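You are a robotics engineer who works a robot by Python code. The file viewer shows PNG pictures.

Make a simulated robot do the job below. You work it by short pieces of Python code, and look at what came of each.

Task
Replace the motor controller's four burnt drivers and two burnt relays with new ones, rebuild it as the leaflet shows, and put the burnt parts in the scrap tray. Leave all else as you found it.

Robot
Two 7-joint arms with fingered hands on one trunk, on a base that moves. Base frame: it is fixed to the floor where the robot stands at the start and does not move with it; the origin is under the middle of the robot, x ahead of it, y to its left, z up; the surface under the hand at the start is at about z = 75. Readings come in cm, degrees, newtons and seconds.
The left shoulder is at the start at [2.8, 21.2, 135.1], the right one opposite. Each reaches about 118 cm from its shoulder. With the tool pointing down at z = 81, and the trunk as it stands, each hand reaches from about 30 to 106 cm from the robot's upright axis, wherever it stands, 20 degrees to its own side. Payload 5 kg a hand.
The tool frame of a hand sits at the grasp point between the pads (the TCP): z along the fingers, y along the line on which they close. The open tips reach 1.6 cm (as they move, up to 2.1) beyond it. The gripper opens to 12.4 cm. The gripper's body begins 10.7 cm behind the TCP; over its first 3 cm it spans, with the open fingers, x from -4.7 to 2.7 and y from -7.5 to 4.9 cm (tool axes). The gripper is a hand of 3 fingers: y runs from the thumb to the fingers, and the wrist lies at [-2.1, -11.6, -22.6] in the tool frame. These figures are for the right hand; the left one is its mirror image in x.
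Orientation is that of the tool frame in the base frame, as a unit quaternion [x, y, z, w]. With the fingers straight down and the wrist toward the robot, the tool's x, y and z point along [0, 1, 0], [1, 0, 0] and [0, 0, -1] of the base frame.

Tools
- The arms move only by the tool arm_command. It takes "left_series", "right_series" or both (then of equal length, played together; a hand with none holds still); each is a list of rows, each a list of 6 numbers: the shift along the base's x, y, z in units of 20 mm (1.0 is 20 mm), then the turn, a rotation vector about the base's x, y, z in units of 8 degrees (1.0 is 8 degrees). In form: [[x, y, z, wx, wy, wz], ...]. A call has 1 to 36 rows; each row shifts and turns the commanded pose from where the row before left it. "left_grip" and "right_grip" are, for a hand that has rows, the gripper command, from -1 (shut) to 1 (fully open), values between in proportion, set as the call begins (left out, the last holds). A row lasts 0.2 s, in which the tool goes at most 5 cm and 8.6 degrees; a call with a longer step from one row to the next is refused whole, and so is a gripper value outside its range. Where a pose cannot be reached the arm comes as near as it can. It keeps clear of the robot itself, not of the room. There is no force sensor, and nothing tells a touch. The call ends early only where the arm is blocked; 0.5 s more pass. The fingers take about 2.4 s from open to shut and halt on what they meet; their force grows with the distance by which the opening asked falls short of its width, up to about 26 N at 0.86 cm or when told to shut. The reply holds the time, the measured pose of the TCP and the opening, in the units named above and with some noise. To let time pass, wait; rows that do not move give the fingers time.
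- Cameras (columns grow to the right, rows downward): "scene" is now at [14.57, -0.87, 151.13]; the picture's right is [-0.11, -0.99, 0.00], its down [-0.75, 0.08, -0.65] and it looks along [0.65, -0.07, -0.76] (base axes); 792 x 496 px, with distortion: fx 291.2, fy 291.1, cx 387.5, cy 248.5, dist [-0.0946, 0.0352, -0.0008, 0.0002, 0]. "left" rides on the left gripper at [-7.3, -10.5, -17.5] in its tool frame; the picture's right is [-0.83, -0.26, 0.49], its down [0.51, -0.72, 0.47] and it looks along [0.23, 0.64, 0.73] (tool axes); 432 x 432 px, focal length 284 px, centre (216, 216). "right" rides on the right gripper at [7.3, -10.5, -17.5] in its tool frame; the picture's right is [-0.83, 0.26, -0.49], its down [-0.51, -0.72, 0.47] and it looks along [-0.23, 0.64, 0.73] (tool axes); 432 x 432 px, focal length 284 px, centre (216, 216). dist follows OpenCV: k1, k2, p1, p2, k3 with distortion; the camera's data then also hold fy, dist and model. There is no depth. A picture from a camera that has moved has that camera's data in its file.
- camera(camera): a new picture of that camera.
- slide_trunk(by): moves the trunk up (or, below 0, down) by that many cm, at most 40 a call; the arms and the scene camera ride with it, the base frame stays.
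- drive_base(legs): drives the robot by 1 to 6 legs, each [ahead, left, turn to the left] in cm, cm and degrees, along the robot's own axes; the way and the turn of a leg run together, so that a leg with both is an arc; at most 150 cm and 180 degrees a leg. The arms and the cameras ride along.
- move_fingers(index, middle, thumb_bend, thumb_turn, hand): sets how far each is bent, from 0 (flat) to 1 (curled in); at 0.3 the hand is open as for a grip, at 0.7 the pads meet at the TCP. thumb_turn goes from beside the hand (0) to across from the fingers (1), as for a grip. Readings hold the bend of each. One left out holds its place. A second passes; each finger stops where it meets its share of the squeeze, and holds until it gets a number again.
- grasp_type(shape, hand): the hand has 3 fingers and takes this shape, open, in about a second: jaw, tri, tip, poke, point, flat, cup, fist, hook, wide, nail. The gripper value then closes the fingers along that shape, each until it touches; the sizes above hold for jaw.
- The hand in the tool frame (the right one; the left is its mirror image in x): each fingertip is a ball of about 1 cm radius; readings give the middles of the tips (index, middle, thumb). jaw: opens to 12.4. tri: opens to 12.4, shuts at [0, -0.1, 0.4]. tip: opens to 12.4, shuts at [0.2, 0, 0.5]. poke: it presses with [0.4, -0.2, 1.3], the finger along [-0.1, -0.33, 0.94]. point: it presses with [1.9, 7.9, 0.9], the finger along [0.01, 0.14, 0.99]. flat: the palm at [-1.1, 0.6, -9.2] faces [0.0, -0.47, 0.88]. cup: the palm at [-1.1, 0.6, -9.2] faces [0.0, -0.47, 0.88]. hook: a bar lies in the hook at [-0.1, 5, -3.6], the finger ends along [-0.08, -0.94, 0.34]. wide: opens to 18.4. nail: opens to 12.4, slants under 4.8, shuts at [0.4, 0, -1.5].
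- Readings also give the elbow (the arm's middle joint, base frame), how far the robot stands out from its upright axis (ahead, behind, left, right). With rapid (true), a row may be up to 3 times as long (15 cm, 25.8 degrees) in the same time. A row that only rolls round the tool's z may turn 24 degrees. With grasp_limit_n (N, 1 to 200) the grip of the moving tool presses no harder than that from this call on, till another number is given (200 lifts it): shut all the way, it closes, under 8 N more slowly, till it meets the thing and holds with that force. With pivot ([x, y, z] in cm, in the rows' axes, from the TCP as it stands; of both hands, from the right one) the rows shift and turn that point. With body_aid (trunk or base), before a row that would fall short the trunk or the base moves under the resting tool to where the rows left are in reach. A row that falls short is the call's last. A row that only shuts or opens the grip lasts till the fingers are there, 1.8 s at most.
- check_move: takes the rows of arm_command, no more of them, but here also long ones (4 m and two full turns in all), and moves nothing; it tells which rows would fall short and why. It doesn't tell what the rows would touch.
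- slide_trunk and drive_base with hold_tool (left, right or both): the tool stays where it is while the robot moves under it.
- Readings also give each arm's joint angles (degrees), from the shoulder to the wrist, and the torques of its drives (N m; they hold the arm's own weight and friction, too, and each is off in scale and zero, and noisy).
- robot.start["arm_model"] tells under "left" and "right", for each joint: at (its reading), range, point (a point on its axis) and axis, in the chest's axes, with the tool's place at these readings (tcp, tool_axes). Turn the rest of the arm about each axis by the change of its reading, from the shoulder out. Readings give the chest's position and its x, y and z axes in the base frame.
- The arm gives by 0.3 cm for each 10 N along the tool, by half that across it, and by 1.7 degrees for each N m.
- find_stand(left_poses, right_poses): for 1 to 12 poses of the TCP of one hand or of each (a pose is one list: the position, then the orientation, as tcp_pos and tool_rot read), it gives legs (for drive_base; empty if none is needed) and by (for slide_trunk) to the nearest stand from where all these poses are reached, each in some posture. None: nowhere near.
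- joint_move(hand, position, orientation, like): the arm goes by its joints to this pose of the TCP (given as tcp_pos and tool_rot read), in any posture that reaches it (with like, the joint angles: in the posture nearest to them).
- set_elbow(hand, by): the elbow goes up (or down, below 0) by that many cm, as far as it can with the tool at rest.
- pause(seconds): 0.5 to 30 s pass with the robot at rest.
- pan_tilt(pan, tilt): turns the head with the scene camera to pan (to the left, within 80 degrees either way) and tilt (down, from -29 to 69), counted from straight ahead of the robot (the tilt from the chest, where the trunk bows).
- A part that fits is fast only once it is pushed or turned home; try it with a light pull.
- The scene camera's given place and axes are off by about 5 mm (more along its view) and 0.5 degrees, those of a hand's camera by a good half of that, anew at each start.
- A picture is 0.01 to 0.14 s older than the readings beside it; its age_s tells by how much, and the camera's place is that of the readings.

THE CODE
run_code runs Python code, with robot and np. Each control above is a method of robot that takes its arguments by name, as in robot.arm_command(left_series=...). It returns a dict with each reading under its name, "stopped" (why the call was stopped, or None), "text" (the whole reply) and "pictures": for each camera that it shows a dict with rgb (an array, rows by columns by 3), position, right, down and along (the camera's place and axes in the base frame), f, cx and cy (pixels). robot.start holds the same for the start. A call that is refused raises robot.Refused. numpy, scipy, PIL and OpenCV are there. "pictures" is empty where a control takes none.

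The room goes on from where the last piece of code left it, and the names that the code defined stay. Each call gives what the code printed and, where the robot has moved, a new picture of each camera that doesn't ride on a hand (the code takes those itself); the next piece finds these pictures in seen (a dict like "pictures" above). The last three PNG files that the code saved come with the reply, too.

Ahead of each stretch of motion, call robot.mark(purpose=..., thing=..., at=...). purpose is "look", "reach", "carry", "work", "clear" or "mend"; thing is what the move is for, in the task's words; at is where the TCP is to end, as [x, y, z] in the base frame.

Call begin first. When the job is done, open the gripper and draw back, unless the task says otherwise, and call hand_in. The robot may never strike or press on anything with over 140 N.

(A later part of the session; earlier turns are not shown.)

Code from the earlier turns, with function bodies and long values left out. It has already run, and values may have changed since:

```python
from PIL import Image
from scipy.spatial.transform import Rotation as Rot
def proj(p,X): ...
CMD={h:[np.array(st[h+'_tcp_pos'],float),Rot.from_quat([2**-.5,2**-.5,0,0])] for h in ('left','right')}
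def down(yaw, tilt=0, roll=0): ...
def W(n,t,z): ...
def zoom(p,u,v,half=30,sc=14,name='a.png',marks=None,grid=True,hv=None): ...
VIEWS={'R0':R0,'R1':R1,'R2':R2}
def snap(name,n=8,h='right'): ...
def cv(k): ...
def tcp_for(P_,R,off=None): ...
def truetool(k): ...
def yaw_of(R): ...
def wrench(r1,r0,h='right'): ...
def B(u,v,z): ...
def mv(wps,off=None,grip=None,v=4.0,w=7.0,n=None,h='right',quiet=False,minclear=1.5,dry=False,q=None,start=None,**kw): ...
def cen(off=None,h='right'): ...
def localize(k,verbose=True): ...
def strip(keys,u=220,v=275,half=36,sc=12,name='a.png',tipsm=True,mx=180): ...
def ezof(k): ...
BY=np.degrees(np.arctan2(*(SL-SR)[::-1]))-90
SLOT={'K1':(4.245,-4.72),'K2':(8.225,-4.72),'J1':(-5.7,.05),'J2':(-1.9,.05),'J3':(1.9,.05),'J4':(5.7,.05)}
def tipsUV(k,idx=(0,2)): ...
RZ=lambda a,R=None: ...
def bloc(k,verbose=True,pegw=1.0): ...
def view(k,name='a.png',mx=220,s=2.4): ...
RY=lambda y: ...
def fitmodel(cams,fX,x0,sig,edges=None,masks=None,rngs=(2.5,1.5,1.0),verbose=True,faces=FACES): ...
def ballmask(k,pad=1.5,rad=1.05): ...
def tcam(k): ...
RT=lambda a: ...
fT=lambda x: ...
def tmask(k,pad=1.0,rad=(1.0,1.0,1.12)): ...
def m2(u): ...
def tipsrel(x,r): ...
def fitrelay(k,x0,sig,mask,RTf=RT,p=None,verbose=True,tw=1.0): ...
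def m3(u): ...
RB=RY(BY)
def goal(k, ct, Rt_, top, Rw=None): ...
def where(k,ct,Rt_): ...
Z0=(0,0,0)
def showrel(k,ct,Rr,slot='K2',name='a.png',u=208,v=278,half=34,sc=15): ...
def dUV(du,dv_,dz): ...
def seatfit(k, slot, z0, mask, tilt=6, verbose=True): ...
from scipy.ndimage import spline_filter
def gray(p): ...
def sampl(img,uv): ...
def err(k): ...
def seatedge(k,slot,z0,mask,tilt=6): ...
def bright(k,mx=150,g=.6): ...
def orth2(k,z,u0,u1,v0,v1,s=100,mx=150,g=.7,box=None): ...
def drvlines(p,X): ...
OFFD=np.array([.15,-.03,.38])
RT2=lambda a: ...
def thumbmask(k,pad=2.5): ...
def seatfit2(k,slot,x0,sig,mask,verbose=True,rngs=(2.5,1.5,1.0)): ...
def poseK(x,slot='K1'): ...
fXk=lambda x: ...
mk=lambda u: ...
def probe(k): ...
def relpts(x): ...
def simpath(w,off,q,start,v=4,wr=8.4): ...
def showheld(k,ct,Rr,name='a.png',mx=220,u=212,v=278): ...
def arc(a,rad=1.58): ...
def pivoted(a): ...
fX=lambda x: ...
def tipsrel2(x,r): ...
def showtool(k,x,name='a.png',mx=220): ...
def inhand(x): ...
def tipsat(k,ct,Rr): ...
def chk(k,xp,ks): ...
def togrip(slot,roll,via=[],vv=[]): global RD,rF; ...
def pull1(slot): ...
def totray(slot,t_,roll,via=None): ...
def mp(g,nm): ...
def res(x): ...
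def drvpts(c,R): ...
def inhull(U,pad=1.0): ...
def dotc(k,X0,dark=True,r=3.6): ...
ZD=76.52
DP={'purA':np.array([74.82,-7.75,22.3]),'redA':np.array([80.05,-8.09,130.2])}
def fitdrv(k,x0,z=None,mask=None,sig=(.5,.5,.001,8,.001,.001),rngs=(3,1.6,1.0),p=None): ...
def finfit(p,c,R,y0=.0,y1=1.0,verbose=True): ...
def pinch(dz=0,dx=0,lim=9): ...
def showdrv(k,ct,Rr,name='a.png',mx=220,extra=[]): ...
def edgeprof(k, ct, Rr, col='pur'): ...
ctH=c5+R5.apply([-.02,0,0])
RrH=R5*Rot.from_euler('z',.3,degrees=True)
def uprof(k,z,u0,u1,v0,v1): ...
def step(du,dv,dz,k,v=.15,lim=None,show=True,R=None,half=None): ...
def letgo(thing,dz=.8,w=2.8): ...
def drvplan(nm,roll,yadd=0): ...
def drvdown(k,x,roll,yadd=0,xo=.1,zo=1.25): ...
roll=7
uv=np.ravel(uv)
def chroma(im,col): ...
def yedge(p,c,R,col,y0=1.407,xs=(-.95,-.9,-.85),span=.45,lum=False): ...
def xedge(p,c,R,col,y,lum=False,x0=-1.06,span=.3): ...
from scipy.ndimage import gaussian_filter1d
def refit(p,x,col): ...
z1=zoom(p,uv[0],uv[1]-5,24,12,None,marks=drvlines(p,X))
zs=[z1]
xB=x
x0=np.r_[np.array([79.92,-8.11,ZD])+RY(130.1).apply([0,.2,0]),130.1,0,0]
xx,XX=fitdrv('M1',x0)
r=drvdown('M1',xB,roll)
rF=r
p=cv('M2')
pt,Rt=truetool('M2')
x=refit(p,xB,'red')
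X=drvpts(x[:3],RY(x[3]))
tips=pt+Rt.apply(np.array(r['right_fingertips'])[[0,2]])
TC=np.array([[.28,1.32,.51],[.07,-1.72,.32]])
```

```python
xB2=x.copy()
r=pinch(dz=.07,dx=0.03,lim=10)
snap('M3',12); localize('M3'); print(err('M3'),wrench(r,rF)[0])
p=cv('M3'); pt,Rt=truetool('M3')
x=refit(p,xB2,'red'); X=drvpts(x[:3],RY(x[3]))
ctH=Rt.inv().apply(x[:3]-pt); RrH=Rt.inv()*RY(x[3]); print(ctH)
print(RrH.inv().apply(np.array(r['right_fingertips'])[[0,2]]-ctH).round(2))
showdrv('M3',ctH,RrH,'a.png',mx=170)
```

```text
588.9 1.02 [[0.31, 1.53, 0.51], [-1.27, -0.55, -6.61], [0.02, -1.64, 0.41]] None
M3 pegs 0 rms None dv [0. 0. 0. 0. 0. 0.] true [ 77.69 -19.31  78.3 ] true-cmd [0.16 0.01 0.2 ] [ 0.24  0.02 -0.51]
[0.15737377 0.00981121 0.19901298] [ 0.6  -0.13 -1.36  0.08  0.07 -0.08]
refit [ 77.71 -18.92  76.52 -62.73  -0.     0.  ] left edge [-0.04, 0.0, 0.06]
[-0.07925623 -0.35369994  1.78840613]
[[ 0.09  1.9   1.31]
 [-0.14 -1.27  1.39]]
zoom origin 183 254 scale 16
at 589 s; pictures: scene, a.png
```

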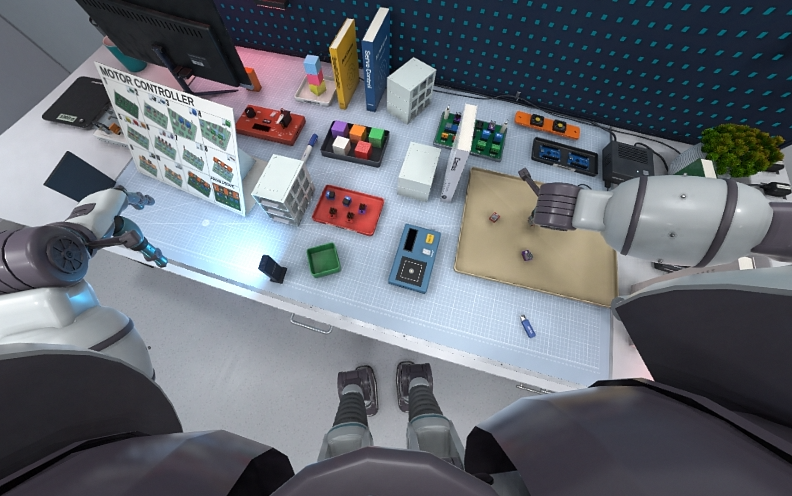

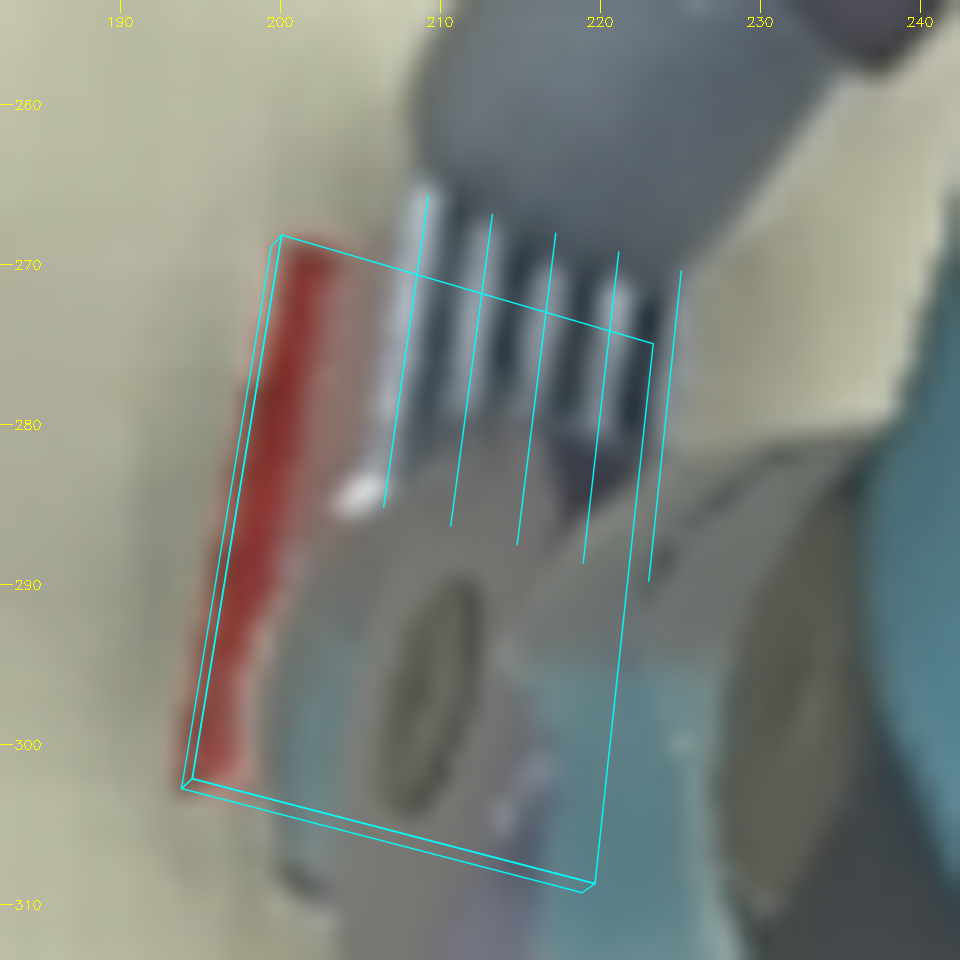

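```python
ps=[robot.camera(camera='right') for i in range(24)]
A=np.array([q['pictures']['right']['position'] for q in ps]); print(A.mean(0),A.std(0),VIEWS['M3']['position'])
print(ps[0].keys())
if 'right_tcp_pos' in ps[0]:
    A=np.array([q['right_tcp_pos'] for q in ps]); print(A.mean(0),A.std(0),CMD['right'][0])
```

```text
[79.37 -7.83 96.61] [0. 0. 0.] [79.37 -7.83 96.61]
dict_keys(['stopped', 'text', 'taken', 'pictures'])
at 589 s; pictures: none, as the robot has not moved
```

```python
def infit(k,ct,Rr,col,lumL=False,lumB=False,it=3,verbose=True):
    p=tcam(k); ct=ct.copy()
    for i in range(it):
        o,yw=finfit(p,ct,Rr,.2,.9,verbose=False); e=[xedge(p,ct,Rr,col,y,lum=lumL) for y in (-1.1,-.5,.3,1.0)]
        sl=np.polyfit([-1.1,-.5,.3,1.0],e,1); ywe=-np.degrees(sl[0]); dy,_=yedge(p,ct,Rr,col,lum=lumB)
        if verbose: print('   fins',round(o,3),round(yw,1),'edge',np.round(e,2),'yaw',round(ywe,1),'dy',round(dy,2))
        dyaw=.65*ywe+.35*yw; piv=np.array([0,.55,0]); R2=Rr*Rot.from_euler('z',dyaw,degrees=True)
        ct=ct+Rr.apply(piv+[o,dy,0])-R2.apply(piv); Rr=R2
    return ct,Rr
ctH=ctH+np.array([.037,-.053,-.09])
ctH,RrH=infit('M3',ctH,RrH,'red',lumL=True,lumB=True); print(ctH)
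showdrv('M3',ctH,RrH,'a.png',mx=170)
Rg=RB*RrH.inv(); print(yaw_of(Rg)-BY)
c=cen(OFFD); u0=SLOT['J3'][0]+.015
def tosocket(slot,zt=79.0,via=None):
    u0=SLOT[slot][0]+.015; Rg=RB*RrH.inv(); Rg=Rot.from_rotvec(np.radians([-.2,-.3,.35]))*Rg
    pt=B(u0,-.01,zt)-(RB*RrH.inv()).apply(ctH)-dUV(-.02,-.08,.08); Pe=pt+Rg.apply(OFFD)
    return Pe,Rg
Pe,Rg=tosocket('J3')
wps=[(c+[0,0,4],None),(W(92,19,86),down(-48,0,7)),(W(104,26,85.5),down(-32,0,7)),(B(3.2,.6,83.3),Rg),(Pe+[0,0,1.5],Rg),(Pe,Rg)]
vv=[2,4.4,4.4,4,2,.8]
mv(wps,OFFD,v=vv,dry=True)
```

```text
fins -0.005 -1.7 edge [-0.04 -0.03  0.01  0.06] yaw -2.8 dy -0.0
   fins -0.001 0.5 edge [0.04 0.02 0.02 0.05] yaw -0.3 dy -0.03
   fins 0.0 0.7 edge [0.04 0.02 0.02 0.05] yaw -0.3 dy -0.0
[-0.01918881 -0.44875765  1.70143408]
zoom origin 183 254 scale 16
-7.2012519246733255
sim rows 17 min clear (3.4, 'book', 0) at 15 ikerr 0.01 limit margin [ 96.  68.  59.  18. 127.  31.  31.] end q [ 73.  51. -83.  80.  35. -52.  83.] elbow [ 70.3  -2.3 118.6]
at 589 s; pictures: a.png
```

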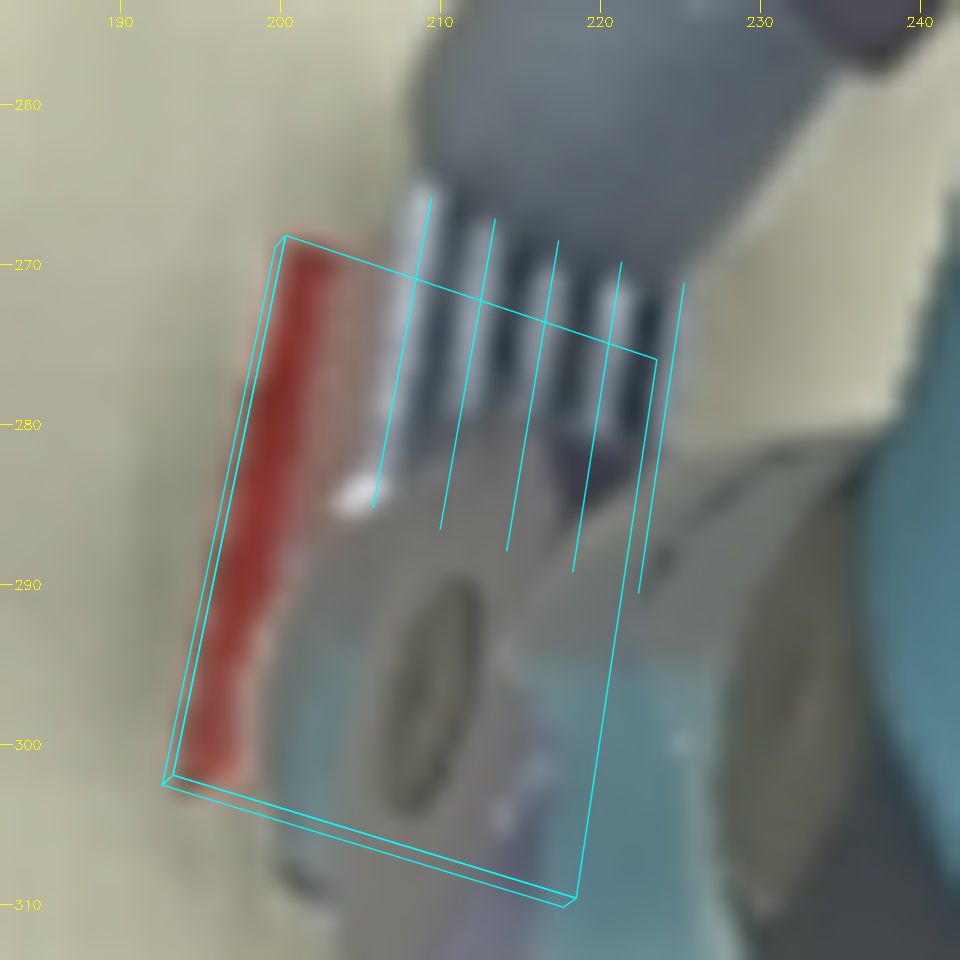

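```python
robot.mark(purpose='carry',thing='new red driver to socket J3',at=tcp_for(Pe,Rg,OFFD).round(1).tolist())
r=mv(wps,OFFD,v=vv); rF=r
snap('M4',12); bloc('M4'); where('M4',ctH,RrH)
ct2,Rr2=infit('M4',ctH,RrH,'red'); where('M4',ct2,Rr2)
showdrv('M4',ctH,RrH,'a.png',mx=200)
```

```text
sim rows 17 min clear (3.4, 'book', 0) at 15 ikerr 0.01 limit margin [ 96.  68.  59.  18. 127.  31.  31.] end q [ 73.  51. -83.  80.  35. -52.  83.] elbow [ 70.3  -2.3 118.6]
right t 592.8 tcp [113.58, -11.56, 80.64] err [-0.02  0.06  0.03] [ 0.1  0.1 -0.4] w 1.03 elbow [64.23, -28.93, 118.75] q [73.0, 50.5, -83.5, 80.6, 35.4, -52.1, 83.4]
   tips [0.26, 1.43, 0.56] [0.0, -1.72, 0.37] tq [33.24, 13.24, 18.3, 3.19, -0.82, 0.16, 0.25]
M4 labels 8 rms px 0.1 tcp uv [ 2.15  0.37 80.71] true-cmd uvz [-0.03 -0.12  0.1 ] rot [ 0.1   0.36 -0.27]
   part at uvz [ 1.91 -0.05 79.02] rot about u,v,z [-0.  -0.1  0.1]
   fins -0.011 0.1 edge [-0.07 -0.04 -0.02  0.  ] yaw -1.8 dy 0.03
   fins 0.0 1.0 edge [-0.02  0.   -0.01  0.01] yaw -0.6 dy -0.01
   fins 0.0 1.1 edge [-0.02  0.   -0.01  0.01] yaw -0.6 dy -0.01
   part at uvz [ 1.89 -0.04 79.02] rot about u,v,z [-0.  -0.1 -1.2]
zoom origin 183 254 scale 16
at 593 s; pictures: scene, a.png
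```

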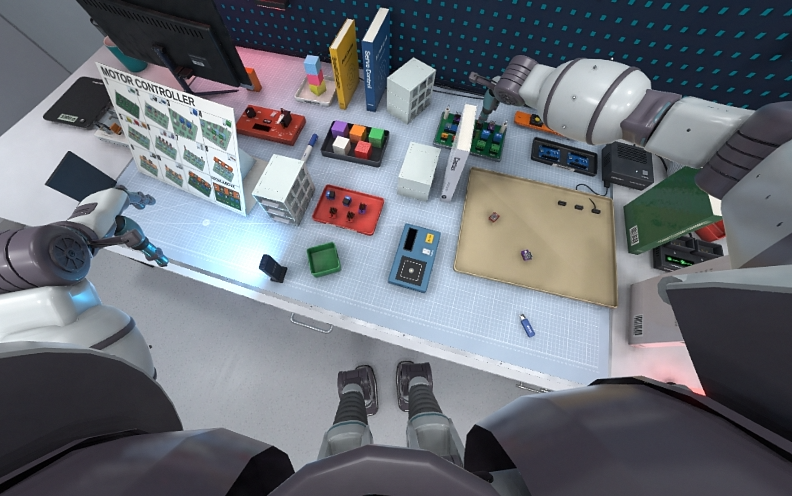

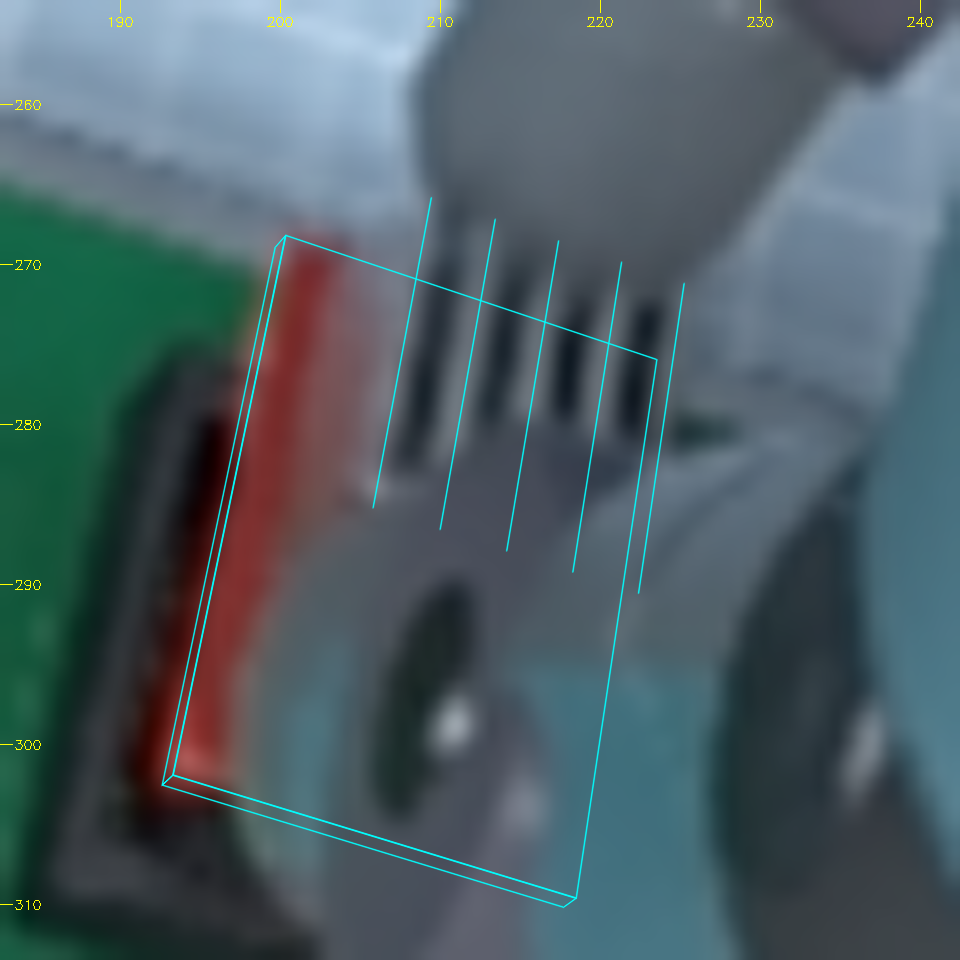

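```python
robot.mark(purpose='work',thing='push new red driver into socket J3',at=(CMD['right'][0]-[0,0,1.5]).round(1).tolist())
def step(du,dv,dz,k,v=.15,lim=None,show=True,R=None,half=None):
    kw={} if lim is None else dict(grip=-1,grasp_limit_n=lim)
    p0=CMD['right'][0]; R=R or CMD['right'][1]
    wps=[(p0+dUV(du,dv,dz),R)]
    if half is not None: wps=[(p0+dUV(du,dv,half),R)]+wps
    r=mv(wps,Z0,v=v,quiet=True,**kw)
    snap(k,8); bloc(k); where(k,ctH,RrH); print('   F',wrench(r,rF)[0],r['right_fingertips'][0],r['right_fingertips'][2],r['right_grip_width'])
    finfit(tcam(k),ctH,RrH,.25,.85)
    if show: showdrv(k,ctH,RrH,'a.png',mx=200)
    return r
r=step(.0,.03,-.85,'M5',v=.22,half=-.3,R=RZ(.4,CMD['right'][1]))
```

```text
M5 labels 8 rms px 0.11 tcp uv [ 2.18  0.47 80.01] true-cmd uvz [ 0.   -0.06  0.25] rot [ 0.13  0.3  -0.66]
   part at uvz [ 1.94  0.04 78.32] rot about u,v,z [ 0.  -0.1  0.1]
   F [ 0.32  1.23 -3.01 -0.25  0.1  -0.29] [0.26, 1.43, 0.56] [0.0, -1.72, 0.37] 1.03
   fins: off -0.0 yaw 0.2 amp [12, 13]
zoom origin 183 254 scale 16
at 594 s; pictures: scene, a.png
```

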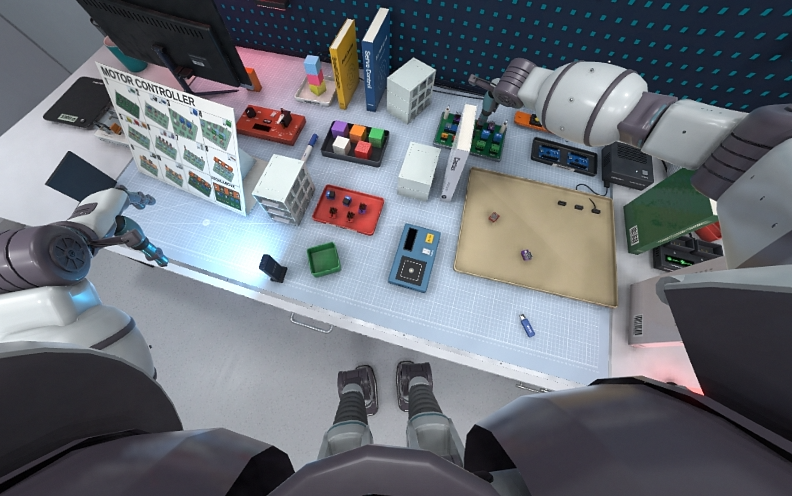

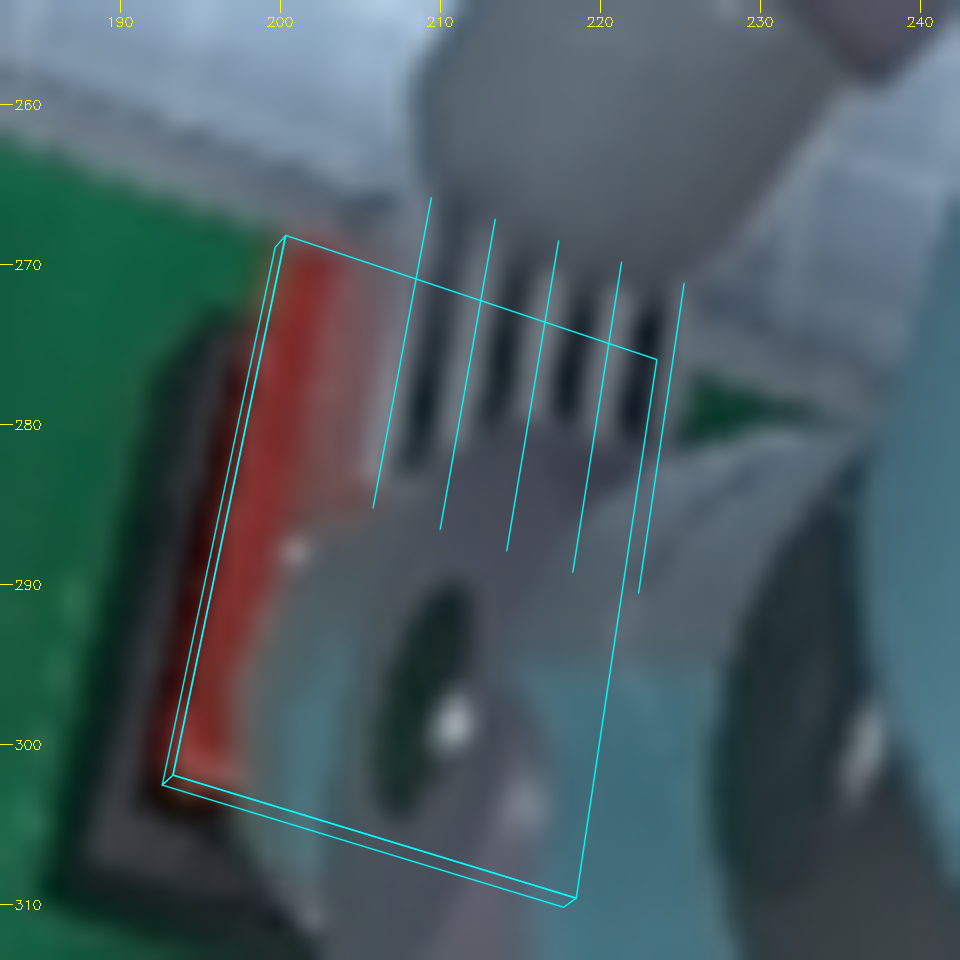

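```python
r=step(-.02,-.03,-.6,'M6',v=.18,lim=18,show=False)
def cmp(slot,ks,ref='J3c',name='a.png'):
    u=SLOT[slot][0]+.02
    ims=[orth2(k,77.82,u-1.72,u+1.48,-2.4,2.2,s=100,mx=140,box=[(u-1.025,u+1.025,-1.42,1.40)]) for k in ks]
    if ref: u=SLOT[ref[:2]][0]+.02; ims.append(orth2(ref,77.82,u-1.72,u+1.48,-2.4,2.2,s=100,mx=140,box=[(u-1.025,u+1.025,-1.42,1.40)]))
    h=min(i.shape[0] for i in ims); Image.fromarray(np.hstack([i[:h] for i in ims])).save(name)
cmp('J3',['M5','M6'])
```

```text
M6 labels 8 rms px 0.1 tcp uv [ 2.17  0.48 79.71] true-cmd uvz [ 0.01 -0.02  0.55] rot [ 0.16  0.22 -0.2 ]
   part at uvz [ 1.93  0.05 78.02] rot about u,v,z [ 0.1 -0.   0.6]
   F [  5.66   0.36 -10.35   0.01   1.31  -0.11] [0.26, 1.43, 0.56] [0.0, -1.57, 0.27] 1.04
   fins: off 0.03 yaw 0.6 amp [8, 10]
at 595 s; pictures: scene, a.png
```

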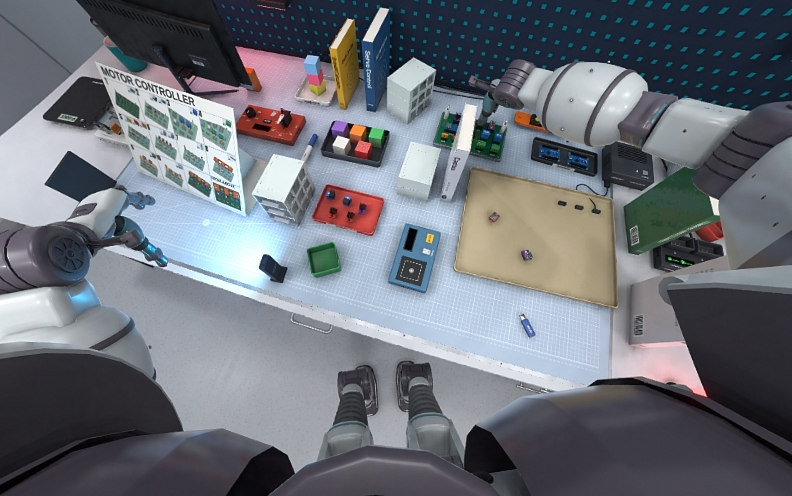

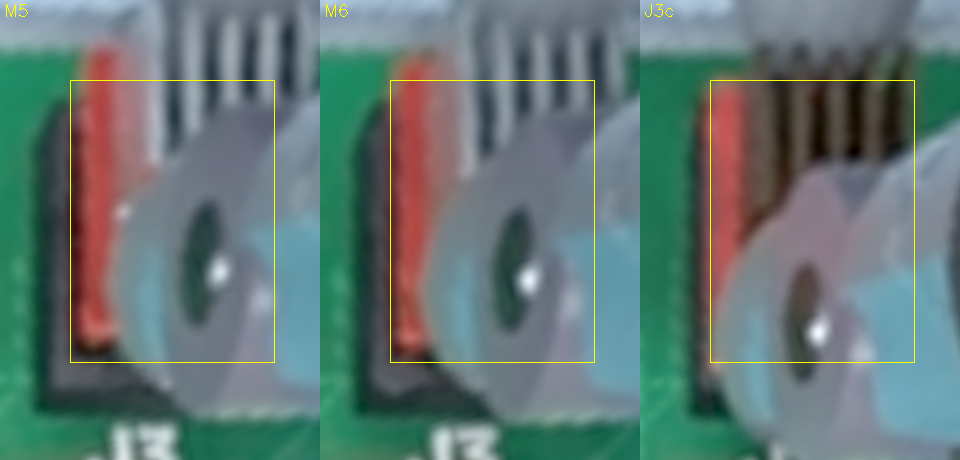

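```python
r=step(-.02,-.04,-.9,'M7',v=.2,lim=20,show=False)
cmp('J3',['M6','M7'])
```

```text
M7 labels 7 rms px 0.12 tcp uv [ 2.14  0.44 79.22] true-cmd uvz [-0.   -0.02  0.96] rot [ 0.2   0.01 -0.16]
   part at uvz [ 1.9   0.02 77.53] rot about u,v,z [0.3 0.1 0.6]
   F [  2.6    1.67 -16.53   0.13  -0.01   0.01] [0.26, 1.43, 0.56] [-0.06, -1.56, 0.32] 1.13
   fins: off 0.086 yaw 0.8 amp [10, 12]
at 597 s; pictures: scene, a.png
```

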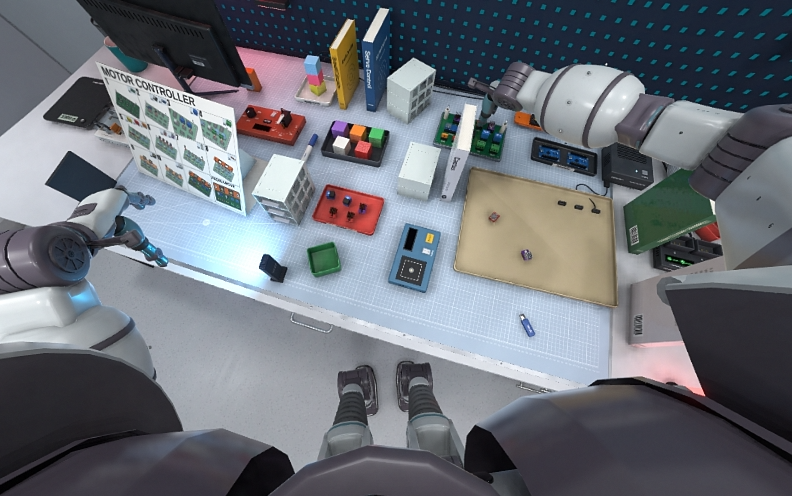

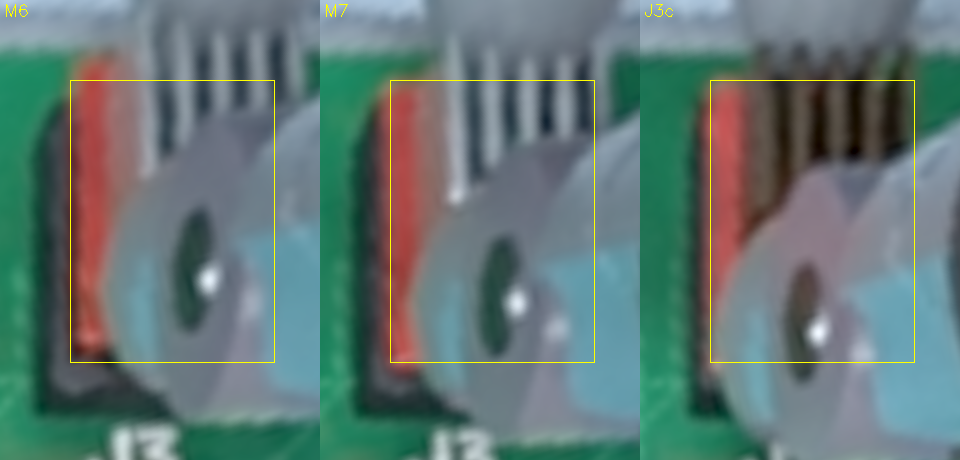

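```python
r=letgo('new red driver in J3',dz=.85)
snap('M8',8); bloc('M8'); cmp('J3',['M7','M8'],ref='J3b')
c=cen(OFFD); RD=down(BY-4,0,24); u0=SLOT['J1'][0]
via=[(c+[0,0,3.2],None),(B(-1.5,.9,82.3),down(BY-4,0,19))]
mv(via+[(B(u0,.55,81.8),RD),(B(u0,.6,78.76),RD)],OFFD,v=[2,3,2.5,1.2],dry=True)
# clearance of the hand to the left spacer and stud
```

```text
598.1 2.95 [[0.19, 2.4, 0.51], [-1.28, -0.4, -6.41], [0.03, -2.65, 0.38]] None
M8 labels 6 rms px 0.1 tcp uv [ 2.15  0.41 79.24] true-cmd uvz [ 0.01 -0.05  0.13] rot [ 0.14  0.27 -0.16]
sim rows 9 min clear (1.9, 'book', 0) at 7 ikerr 0.01 limit margin [ 96.  71.  63.  62. 125.  63.  83.] end q [ 69.  48. -80.  76.  35. -35.  89.] elbow [ 69.8  -0.6 115.7]
at 598 s; pictures: scene, a.png
```

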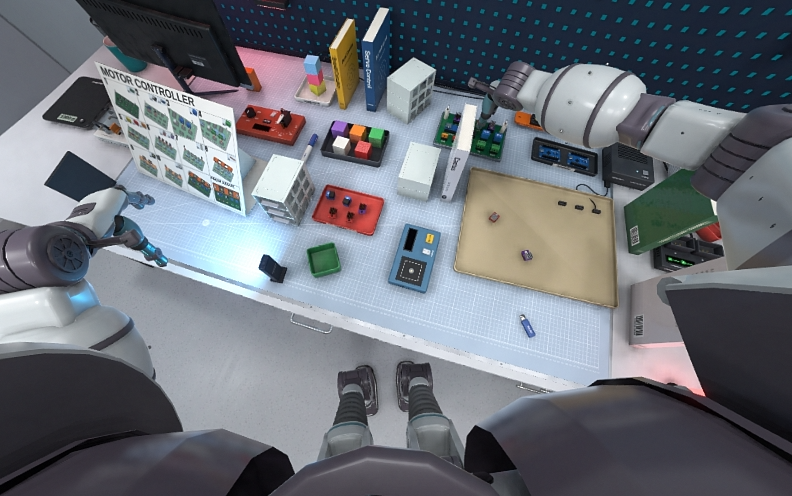

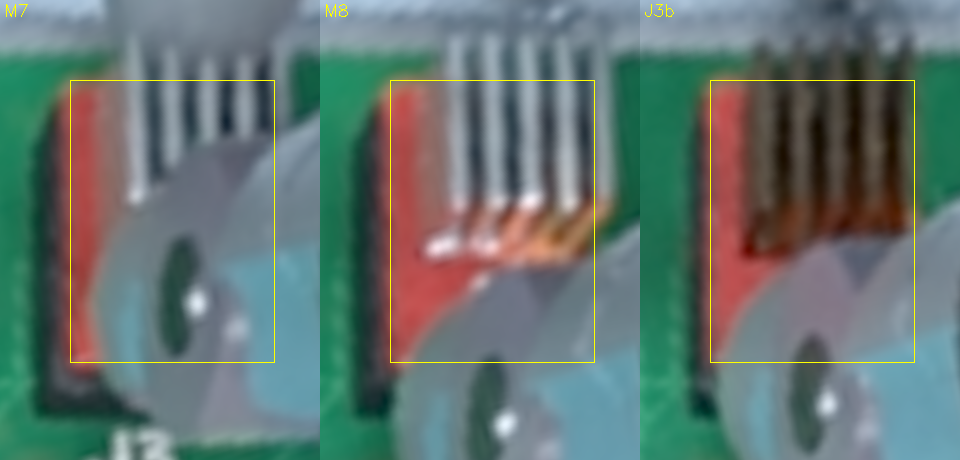

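```python
togrip('J1',25,via=[(c+[0,0,3.2],None),(B(-1.5,.9,82.3),down(BY-4,0,20))],vv=[2,3])
```

```text
sim rows 8 min clear (2.2, 'book', 0) at 7 ikerr 0.01 limit margin [ 96.  72.  63.  62. 125.  63.  84.] end q [ 69.  49. -80.  78.  36. -35.  88.] elbow [ 69.8  -1.3 116.3]
right t 600.2 tcp [116.66, -4.61, 80.57] err [-0.03  0.11  0.16] [ 0.1  0.3 -0.5] w 2.73 elbow [64.22, -27.66, 116.11] q [69.2, 48.6, -80.0, 78.0, 36.3, -35.5, 88.9]
   tips [0.23, 2.33, 0.52] [-0.01, -2.42, 0.39] tq [33.07, 13.48, 18.48, 3.85, -0.32, 0.63, 0.19]
J1a labels 3 rms px 0.04 tcp uv [-5.35  0.57 80.57] true-cmd uvz [ 0.04 -0.09  0.16] rot [ 0.11  0.47 -0.37]
J1b labels 3 rms px 0.03 tcp uv [-5.35  0.59 79.01] true-cmd uvz [ 0.06 -0.09  0.13] rot [ 0.09  0.48 -0.4 ]
[array([-5.6 ,  2.94, 78.62]), array([-5.69, -1.81, 78.67])]
grip 603.0 1.03 [[0.45, 1.26, 0.5], [-1.36, -0.42, -6.31], [0.07, -1.68, 0.4]] [116.51, -4.61, 79.07] None
J1c labels 3 rms px 0.04 tcp uv [-5.37  0.48 79.06] true-cmd uvz [ 0.04 -0.2   0.18] rot [ 0.16  0.6  -0.39]
[array([-5.89,  1.78, 78.78]), array([-5.73, -1.18, 78.74])] [ 0.86 -2.04 -0.59  0.22 -0.23  0.15]
zoom origin 179 247 scale 10
zoom origin 179 247 scale 10
at 603 s; pictures: scene, a.png
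```

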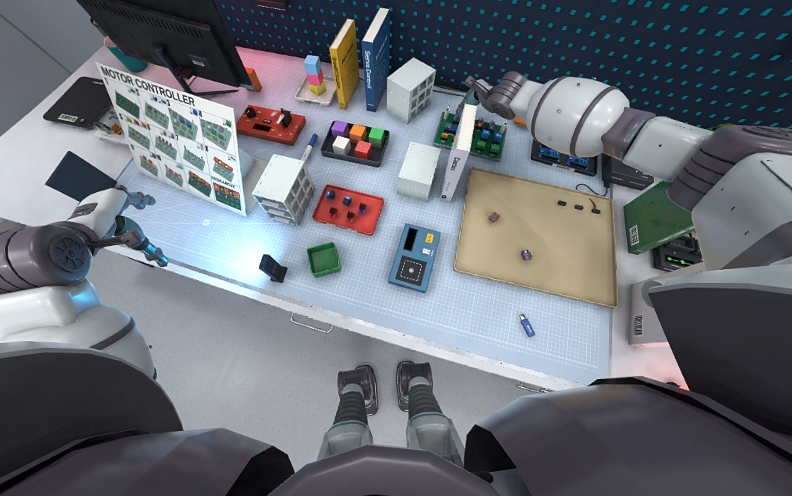

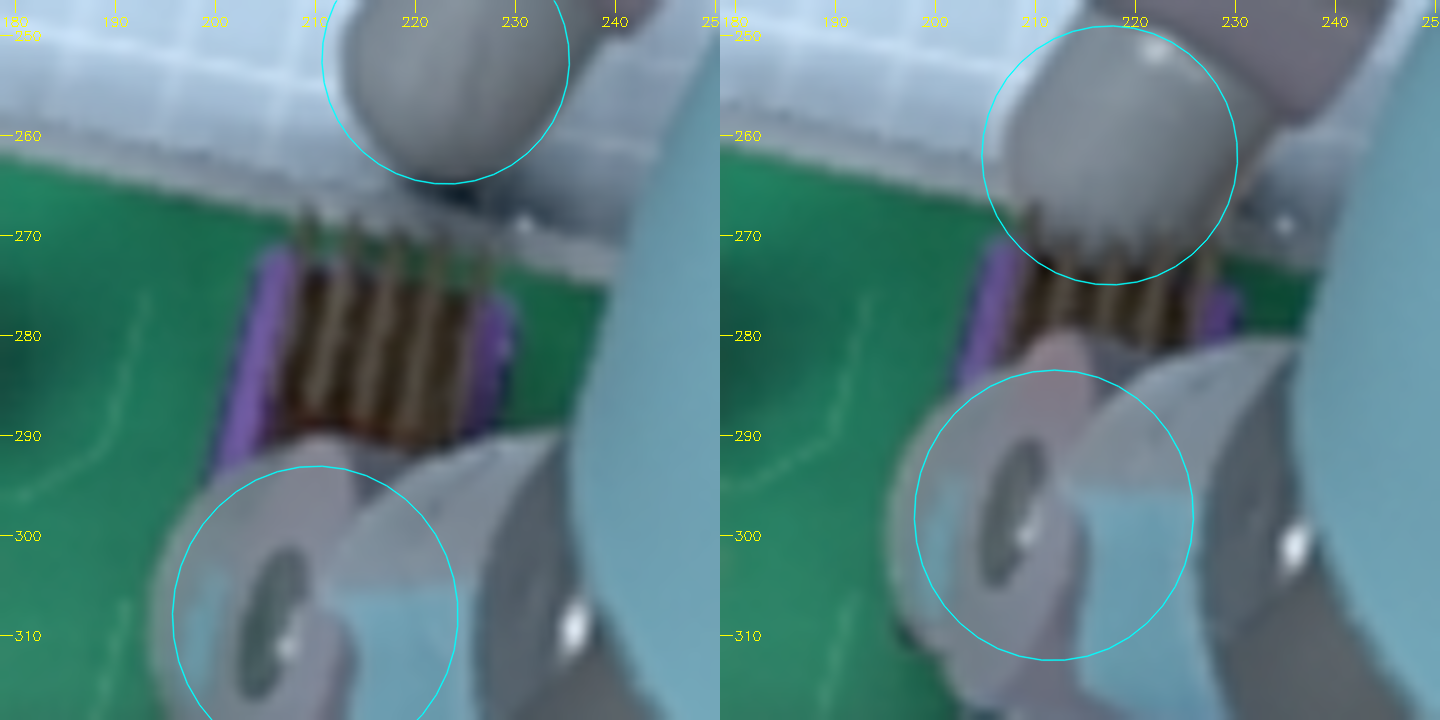

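```python
pull1('J1')
c=cen(OFFD)
via=[(c+[0,0,3.3],None),(B(3,.6,84.5),down(BY-2,0,21)),(W(104,27.5,85.5),down(-22,0,20))]
wps,vv=totray('J1',57.6,20,via=via)
wps[-2]=(wps[-2][0],down(-20,0,25))
mv(wps,OFFD,v=vv,dry=True)
```

```text
J1d pegs 23 rms 0.88 dv [-0.08 -0.05 -0.13 -0.02  0.11  0.21] true [116.53  -4.69  79.38] true-cmd [-0.19  0.01 -0.4 ] [-0.12  0.6   0.  ]
J1d labels 4 rms px 0.03 tcp uv [-5.39  0.55 79.37] true-cmd uvz [ 0.02 -0.14 -0.42] rot [-0.15  0.6  -0.14]
[array([-5.78,  1.93, 79.06]), array([-5.71, -1.16, 78.99])] [ 3.69 -2.19 10.45  0.37  0.17  0.28]
zoom origin 179 247 scale 10
zoom origin 179 247 scale 10
sim rows 24 min clear (2.4, 'book', 0) at 0 ikerr 0.01 limit margin [ 98.  61.  60.   8. 119.  38.  54.] end q [ 49.  39. -85. 121.  -4. -75. 118.] elbow [ 62.6   2.3 103.5]
at 605 s; pictures: scene, a.png
```

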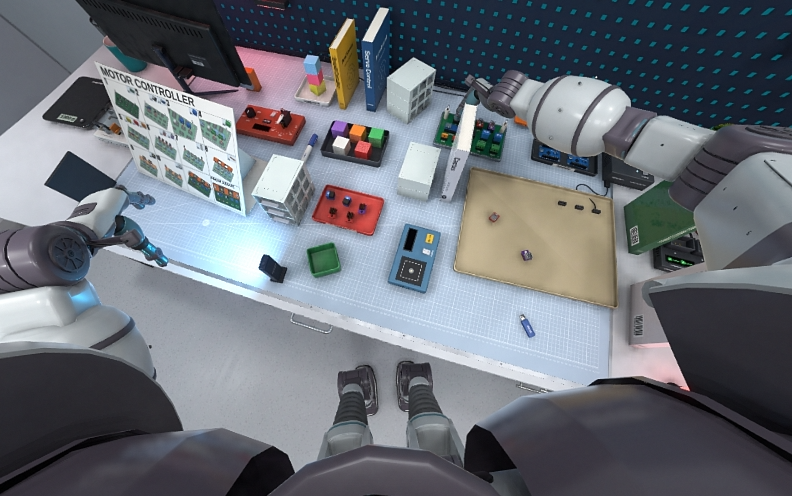

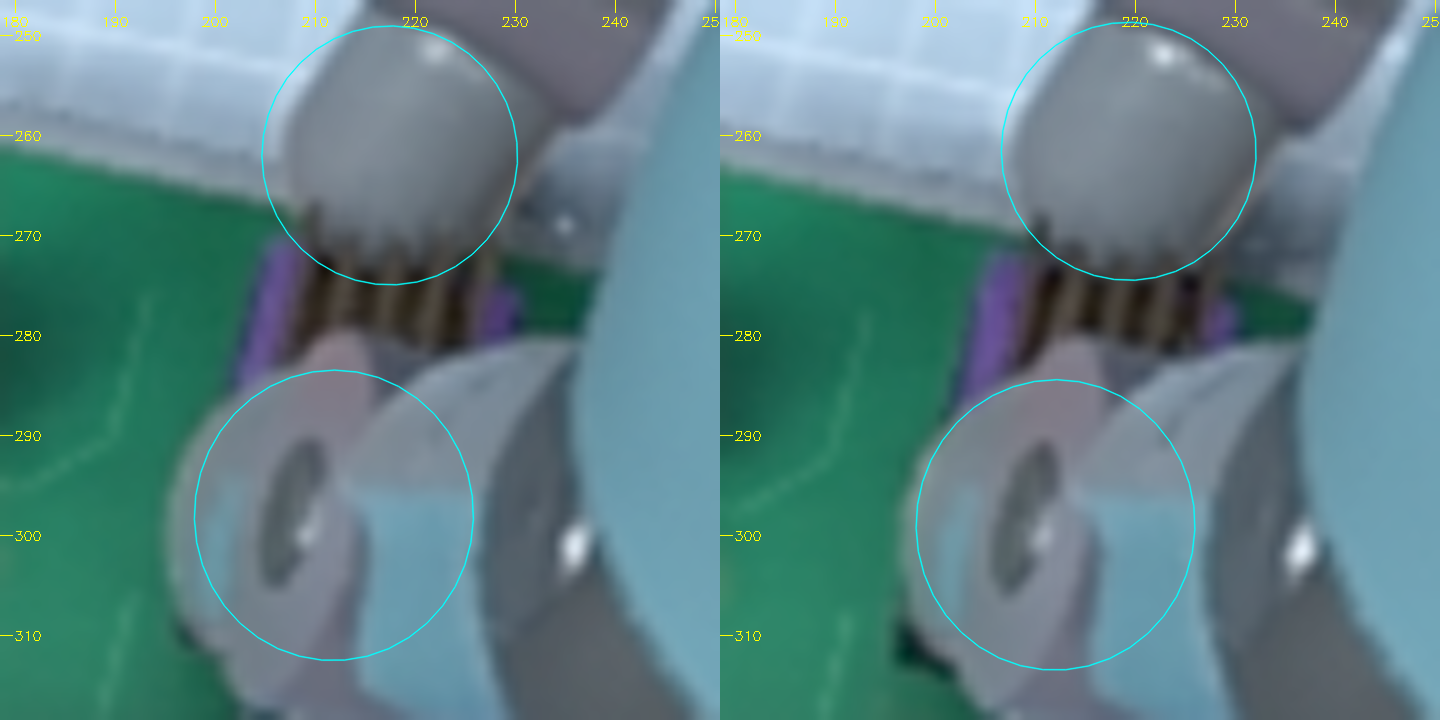

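```python
c=cen(OFFD)
r=mv([(c+dUV(-.12,0,.08),RZ(-2,RD)),(c+dUV(-.12,0,.2),RZ(1.5,RD)),(c+dUV(-.06,0,.33),RD)],OFFD,v=.12,w=2,quiet=True)
k='J1e'; snap(k,6); localize(k); bloc(k); print(tipsUV(k),wrench(r,rF)[0])
strip(['J1d','J1e'],215,283,36,10)
```

```text
J1e pegs 27 rms 0.87 dv [-0.08 -0.12  0.03 -0.06 -0.05  0.19] true [116.62  -4.64  80.15] true-cmd [-0.12  0.01  0.04] [ 0.12  0.46 -0.26]
J1e labels 4 rms px 0.05 tcp uv [-5.45  0.59 80.14] true-cmd uvz [ 0.02 -0.09  0.03] rot [ 0.08  0.45 -0.32]
[array([-5.84,  1.99, 79.71]), array([-5.92, -1.12, 79.77])] [ 0.97 -1.12  0.57  0.22  0.01  0.09]
zoom origin 179 247 scale 10
zoom origin 179 247 scale 10
at 607 s; pictures: scene, a.png
```

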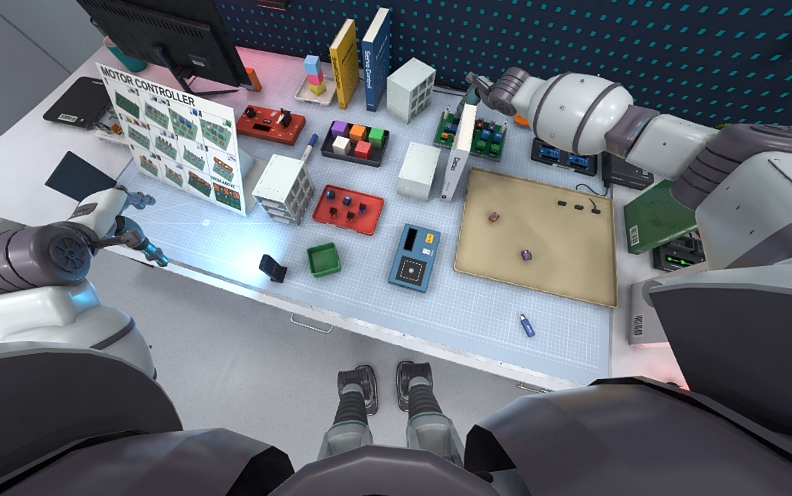

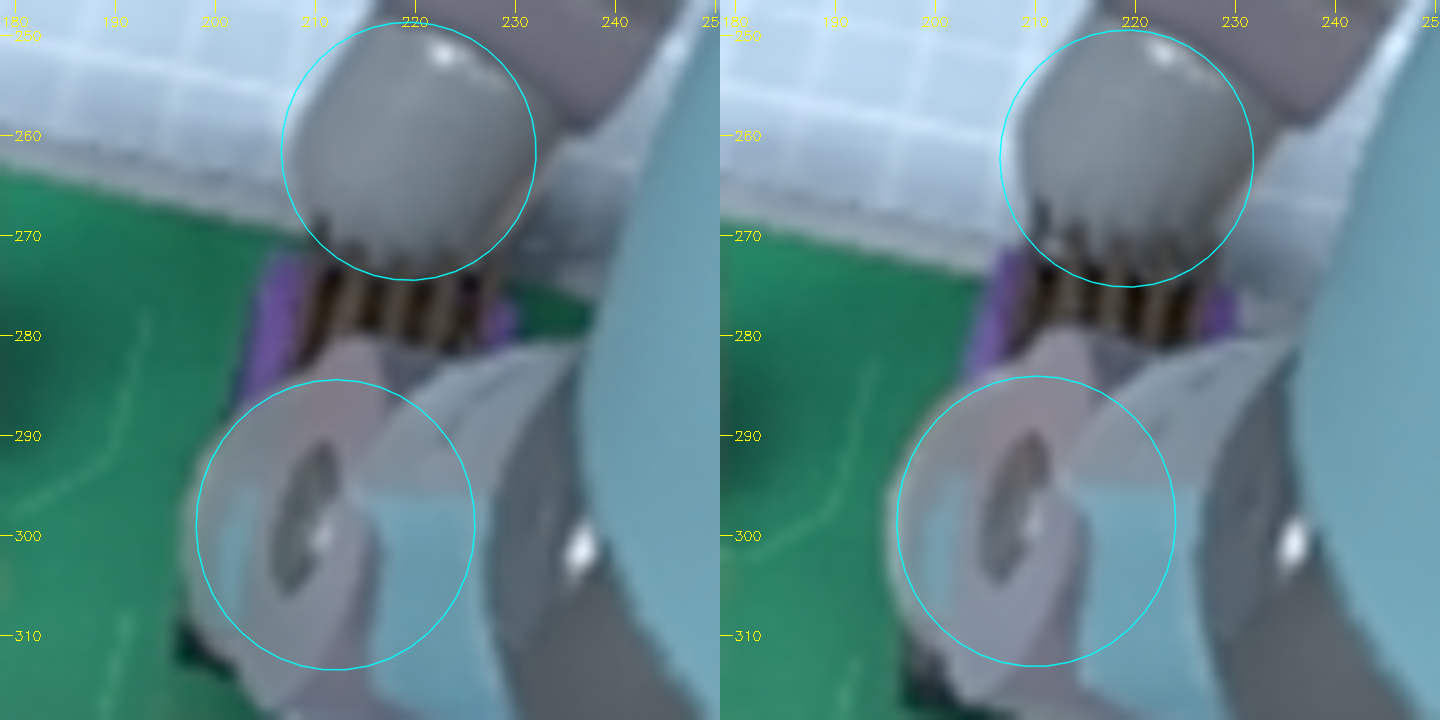

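```python
c=cen(OFFD)
via=[(c+[0,0,3.0],None),(B(3,.6,84.5),down(BY-2,0,22)),(W(104,27.5,85.5),down(-22,0,21))]
wps,vv=totray('J1',57.1,21,via=via)
wps[-2]=(wps[-2][0],down(-20,0,25))
robot.mark(purpose='carry',thing='burnt driver J1 to the scrap tray',at=tcp_for(wps[-1][0],wps[-2][1],OFFD).round(1).tolist())
r=mv(wps,OFFD,v=vv,grip=-1,grasp_limit_n=10)
snap('M9',4); view('M9','a.png')
```

```text
sim rows 25 min clear (2.4, 'book', 0) at 0 ikerr 0.01 limit margin [ 98.  61.  61.   8. 119.  38.  55.] end q [ 49.  40. -84. 121.  -4. -74. 117.] elbow [ 62.3   1.7 103.5]
right t 612.5 tcp [82.09, 27.88, 78.15] err [-0.01  0.16  0.25] [-0.   0.4 -0.4] w 1.06 elbow [58.88, -21.78, 103.79] q [49.6, 39.6, -85.2, 121.2, -3.4, -75.1, 118.0]
   tips [0.27, 1.38, 0.47] [0.14, -1.75, 0.43] tq [20.13, 7.18, 12.91, 11.93, -1.34, -0.16, 0.43]
at 612 s; pictures: scene, a.png
```

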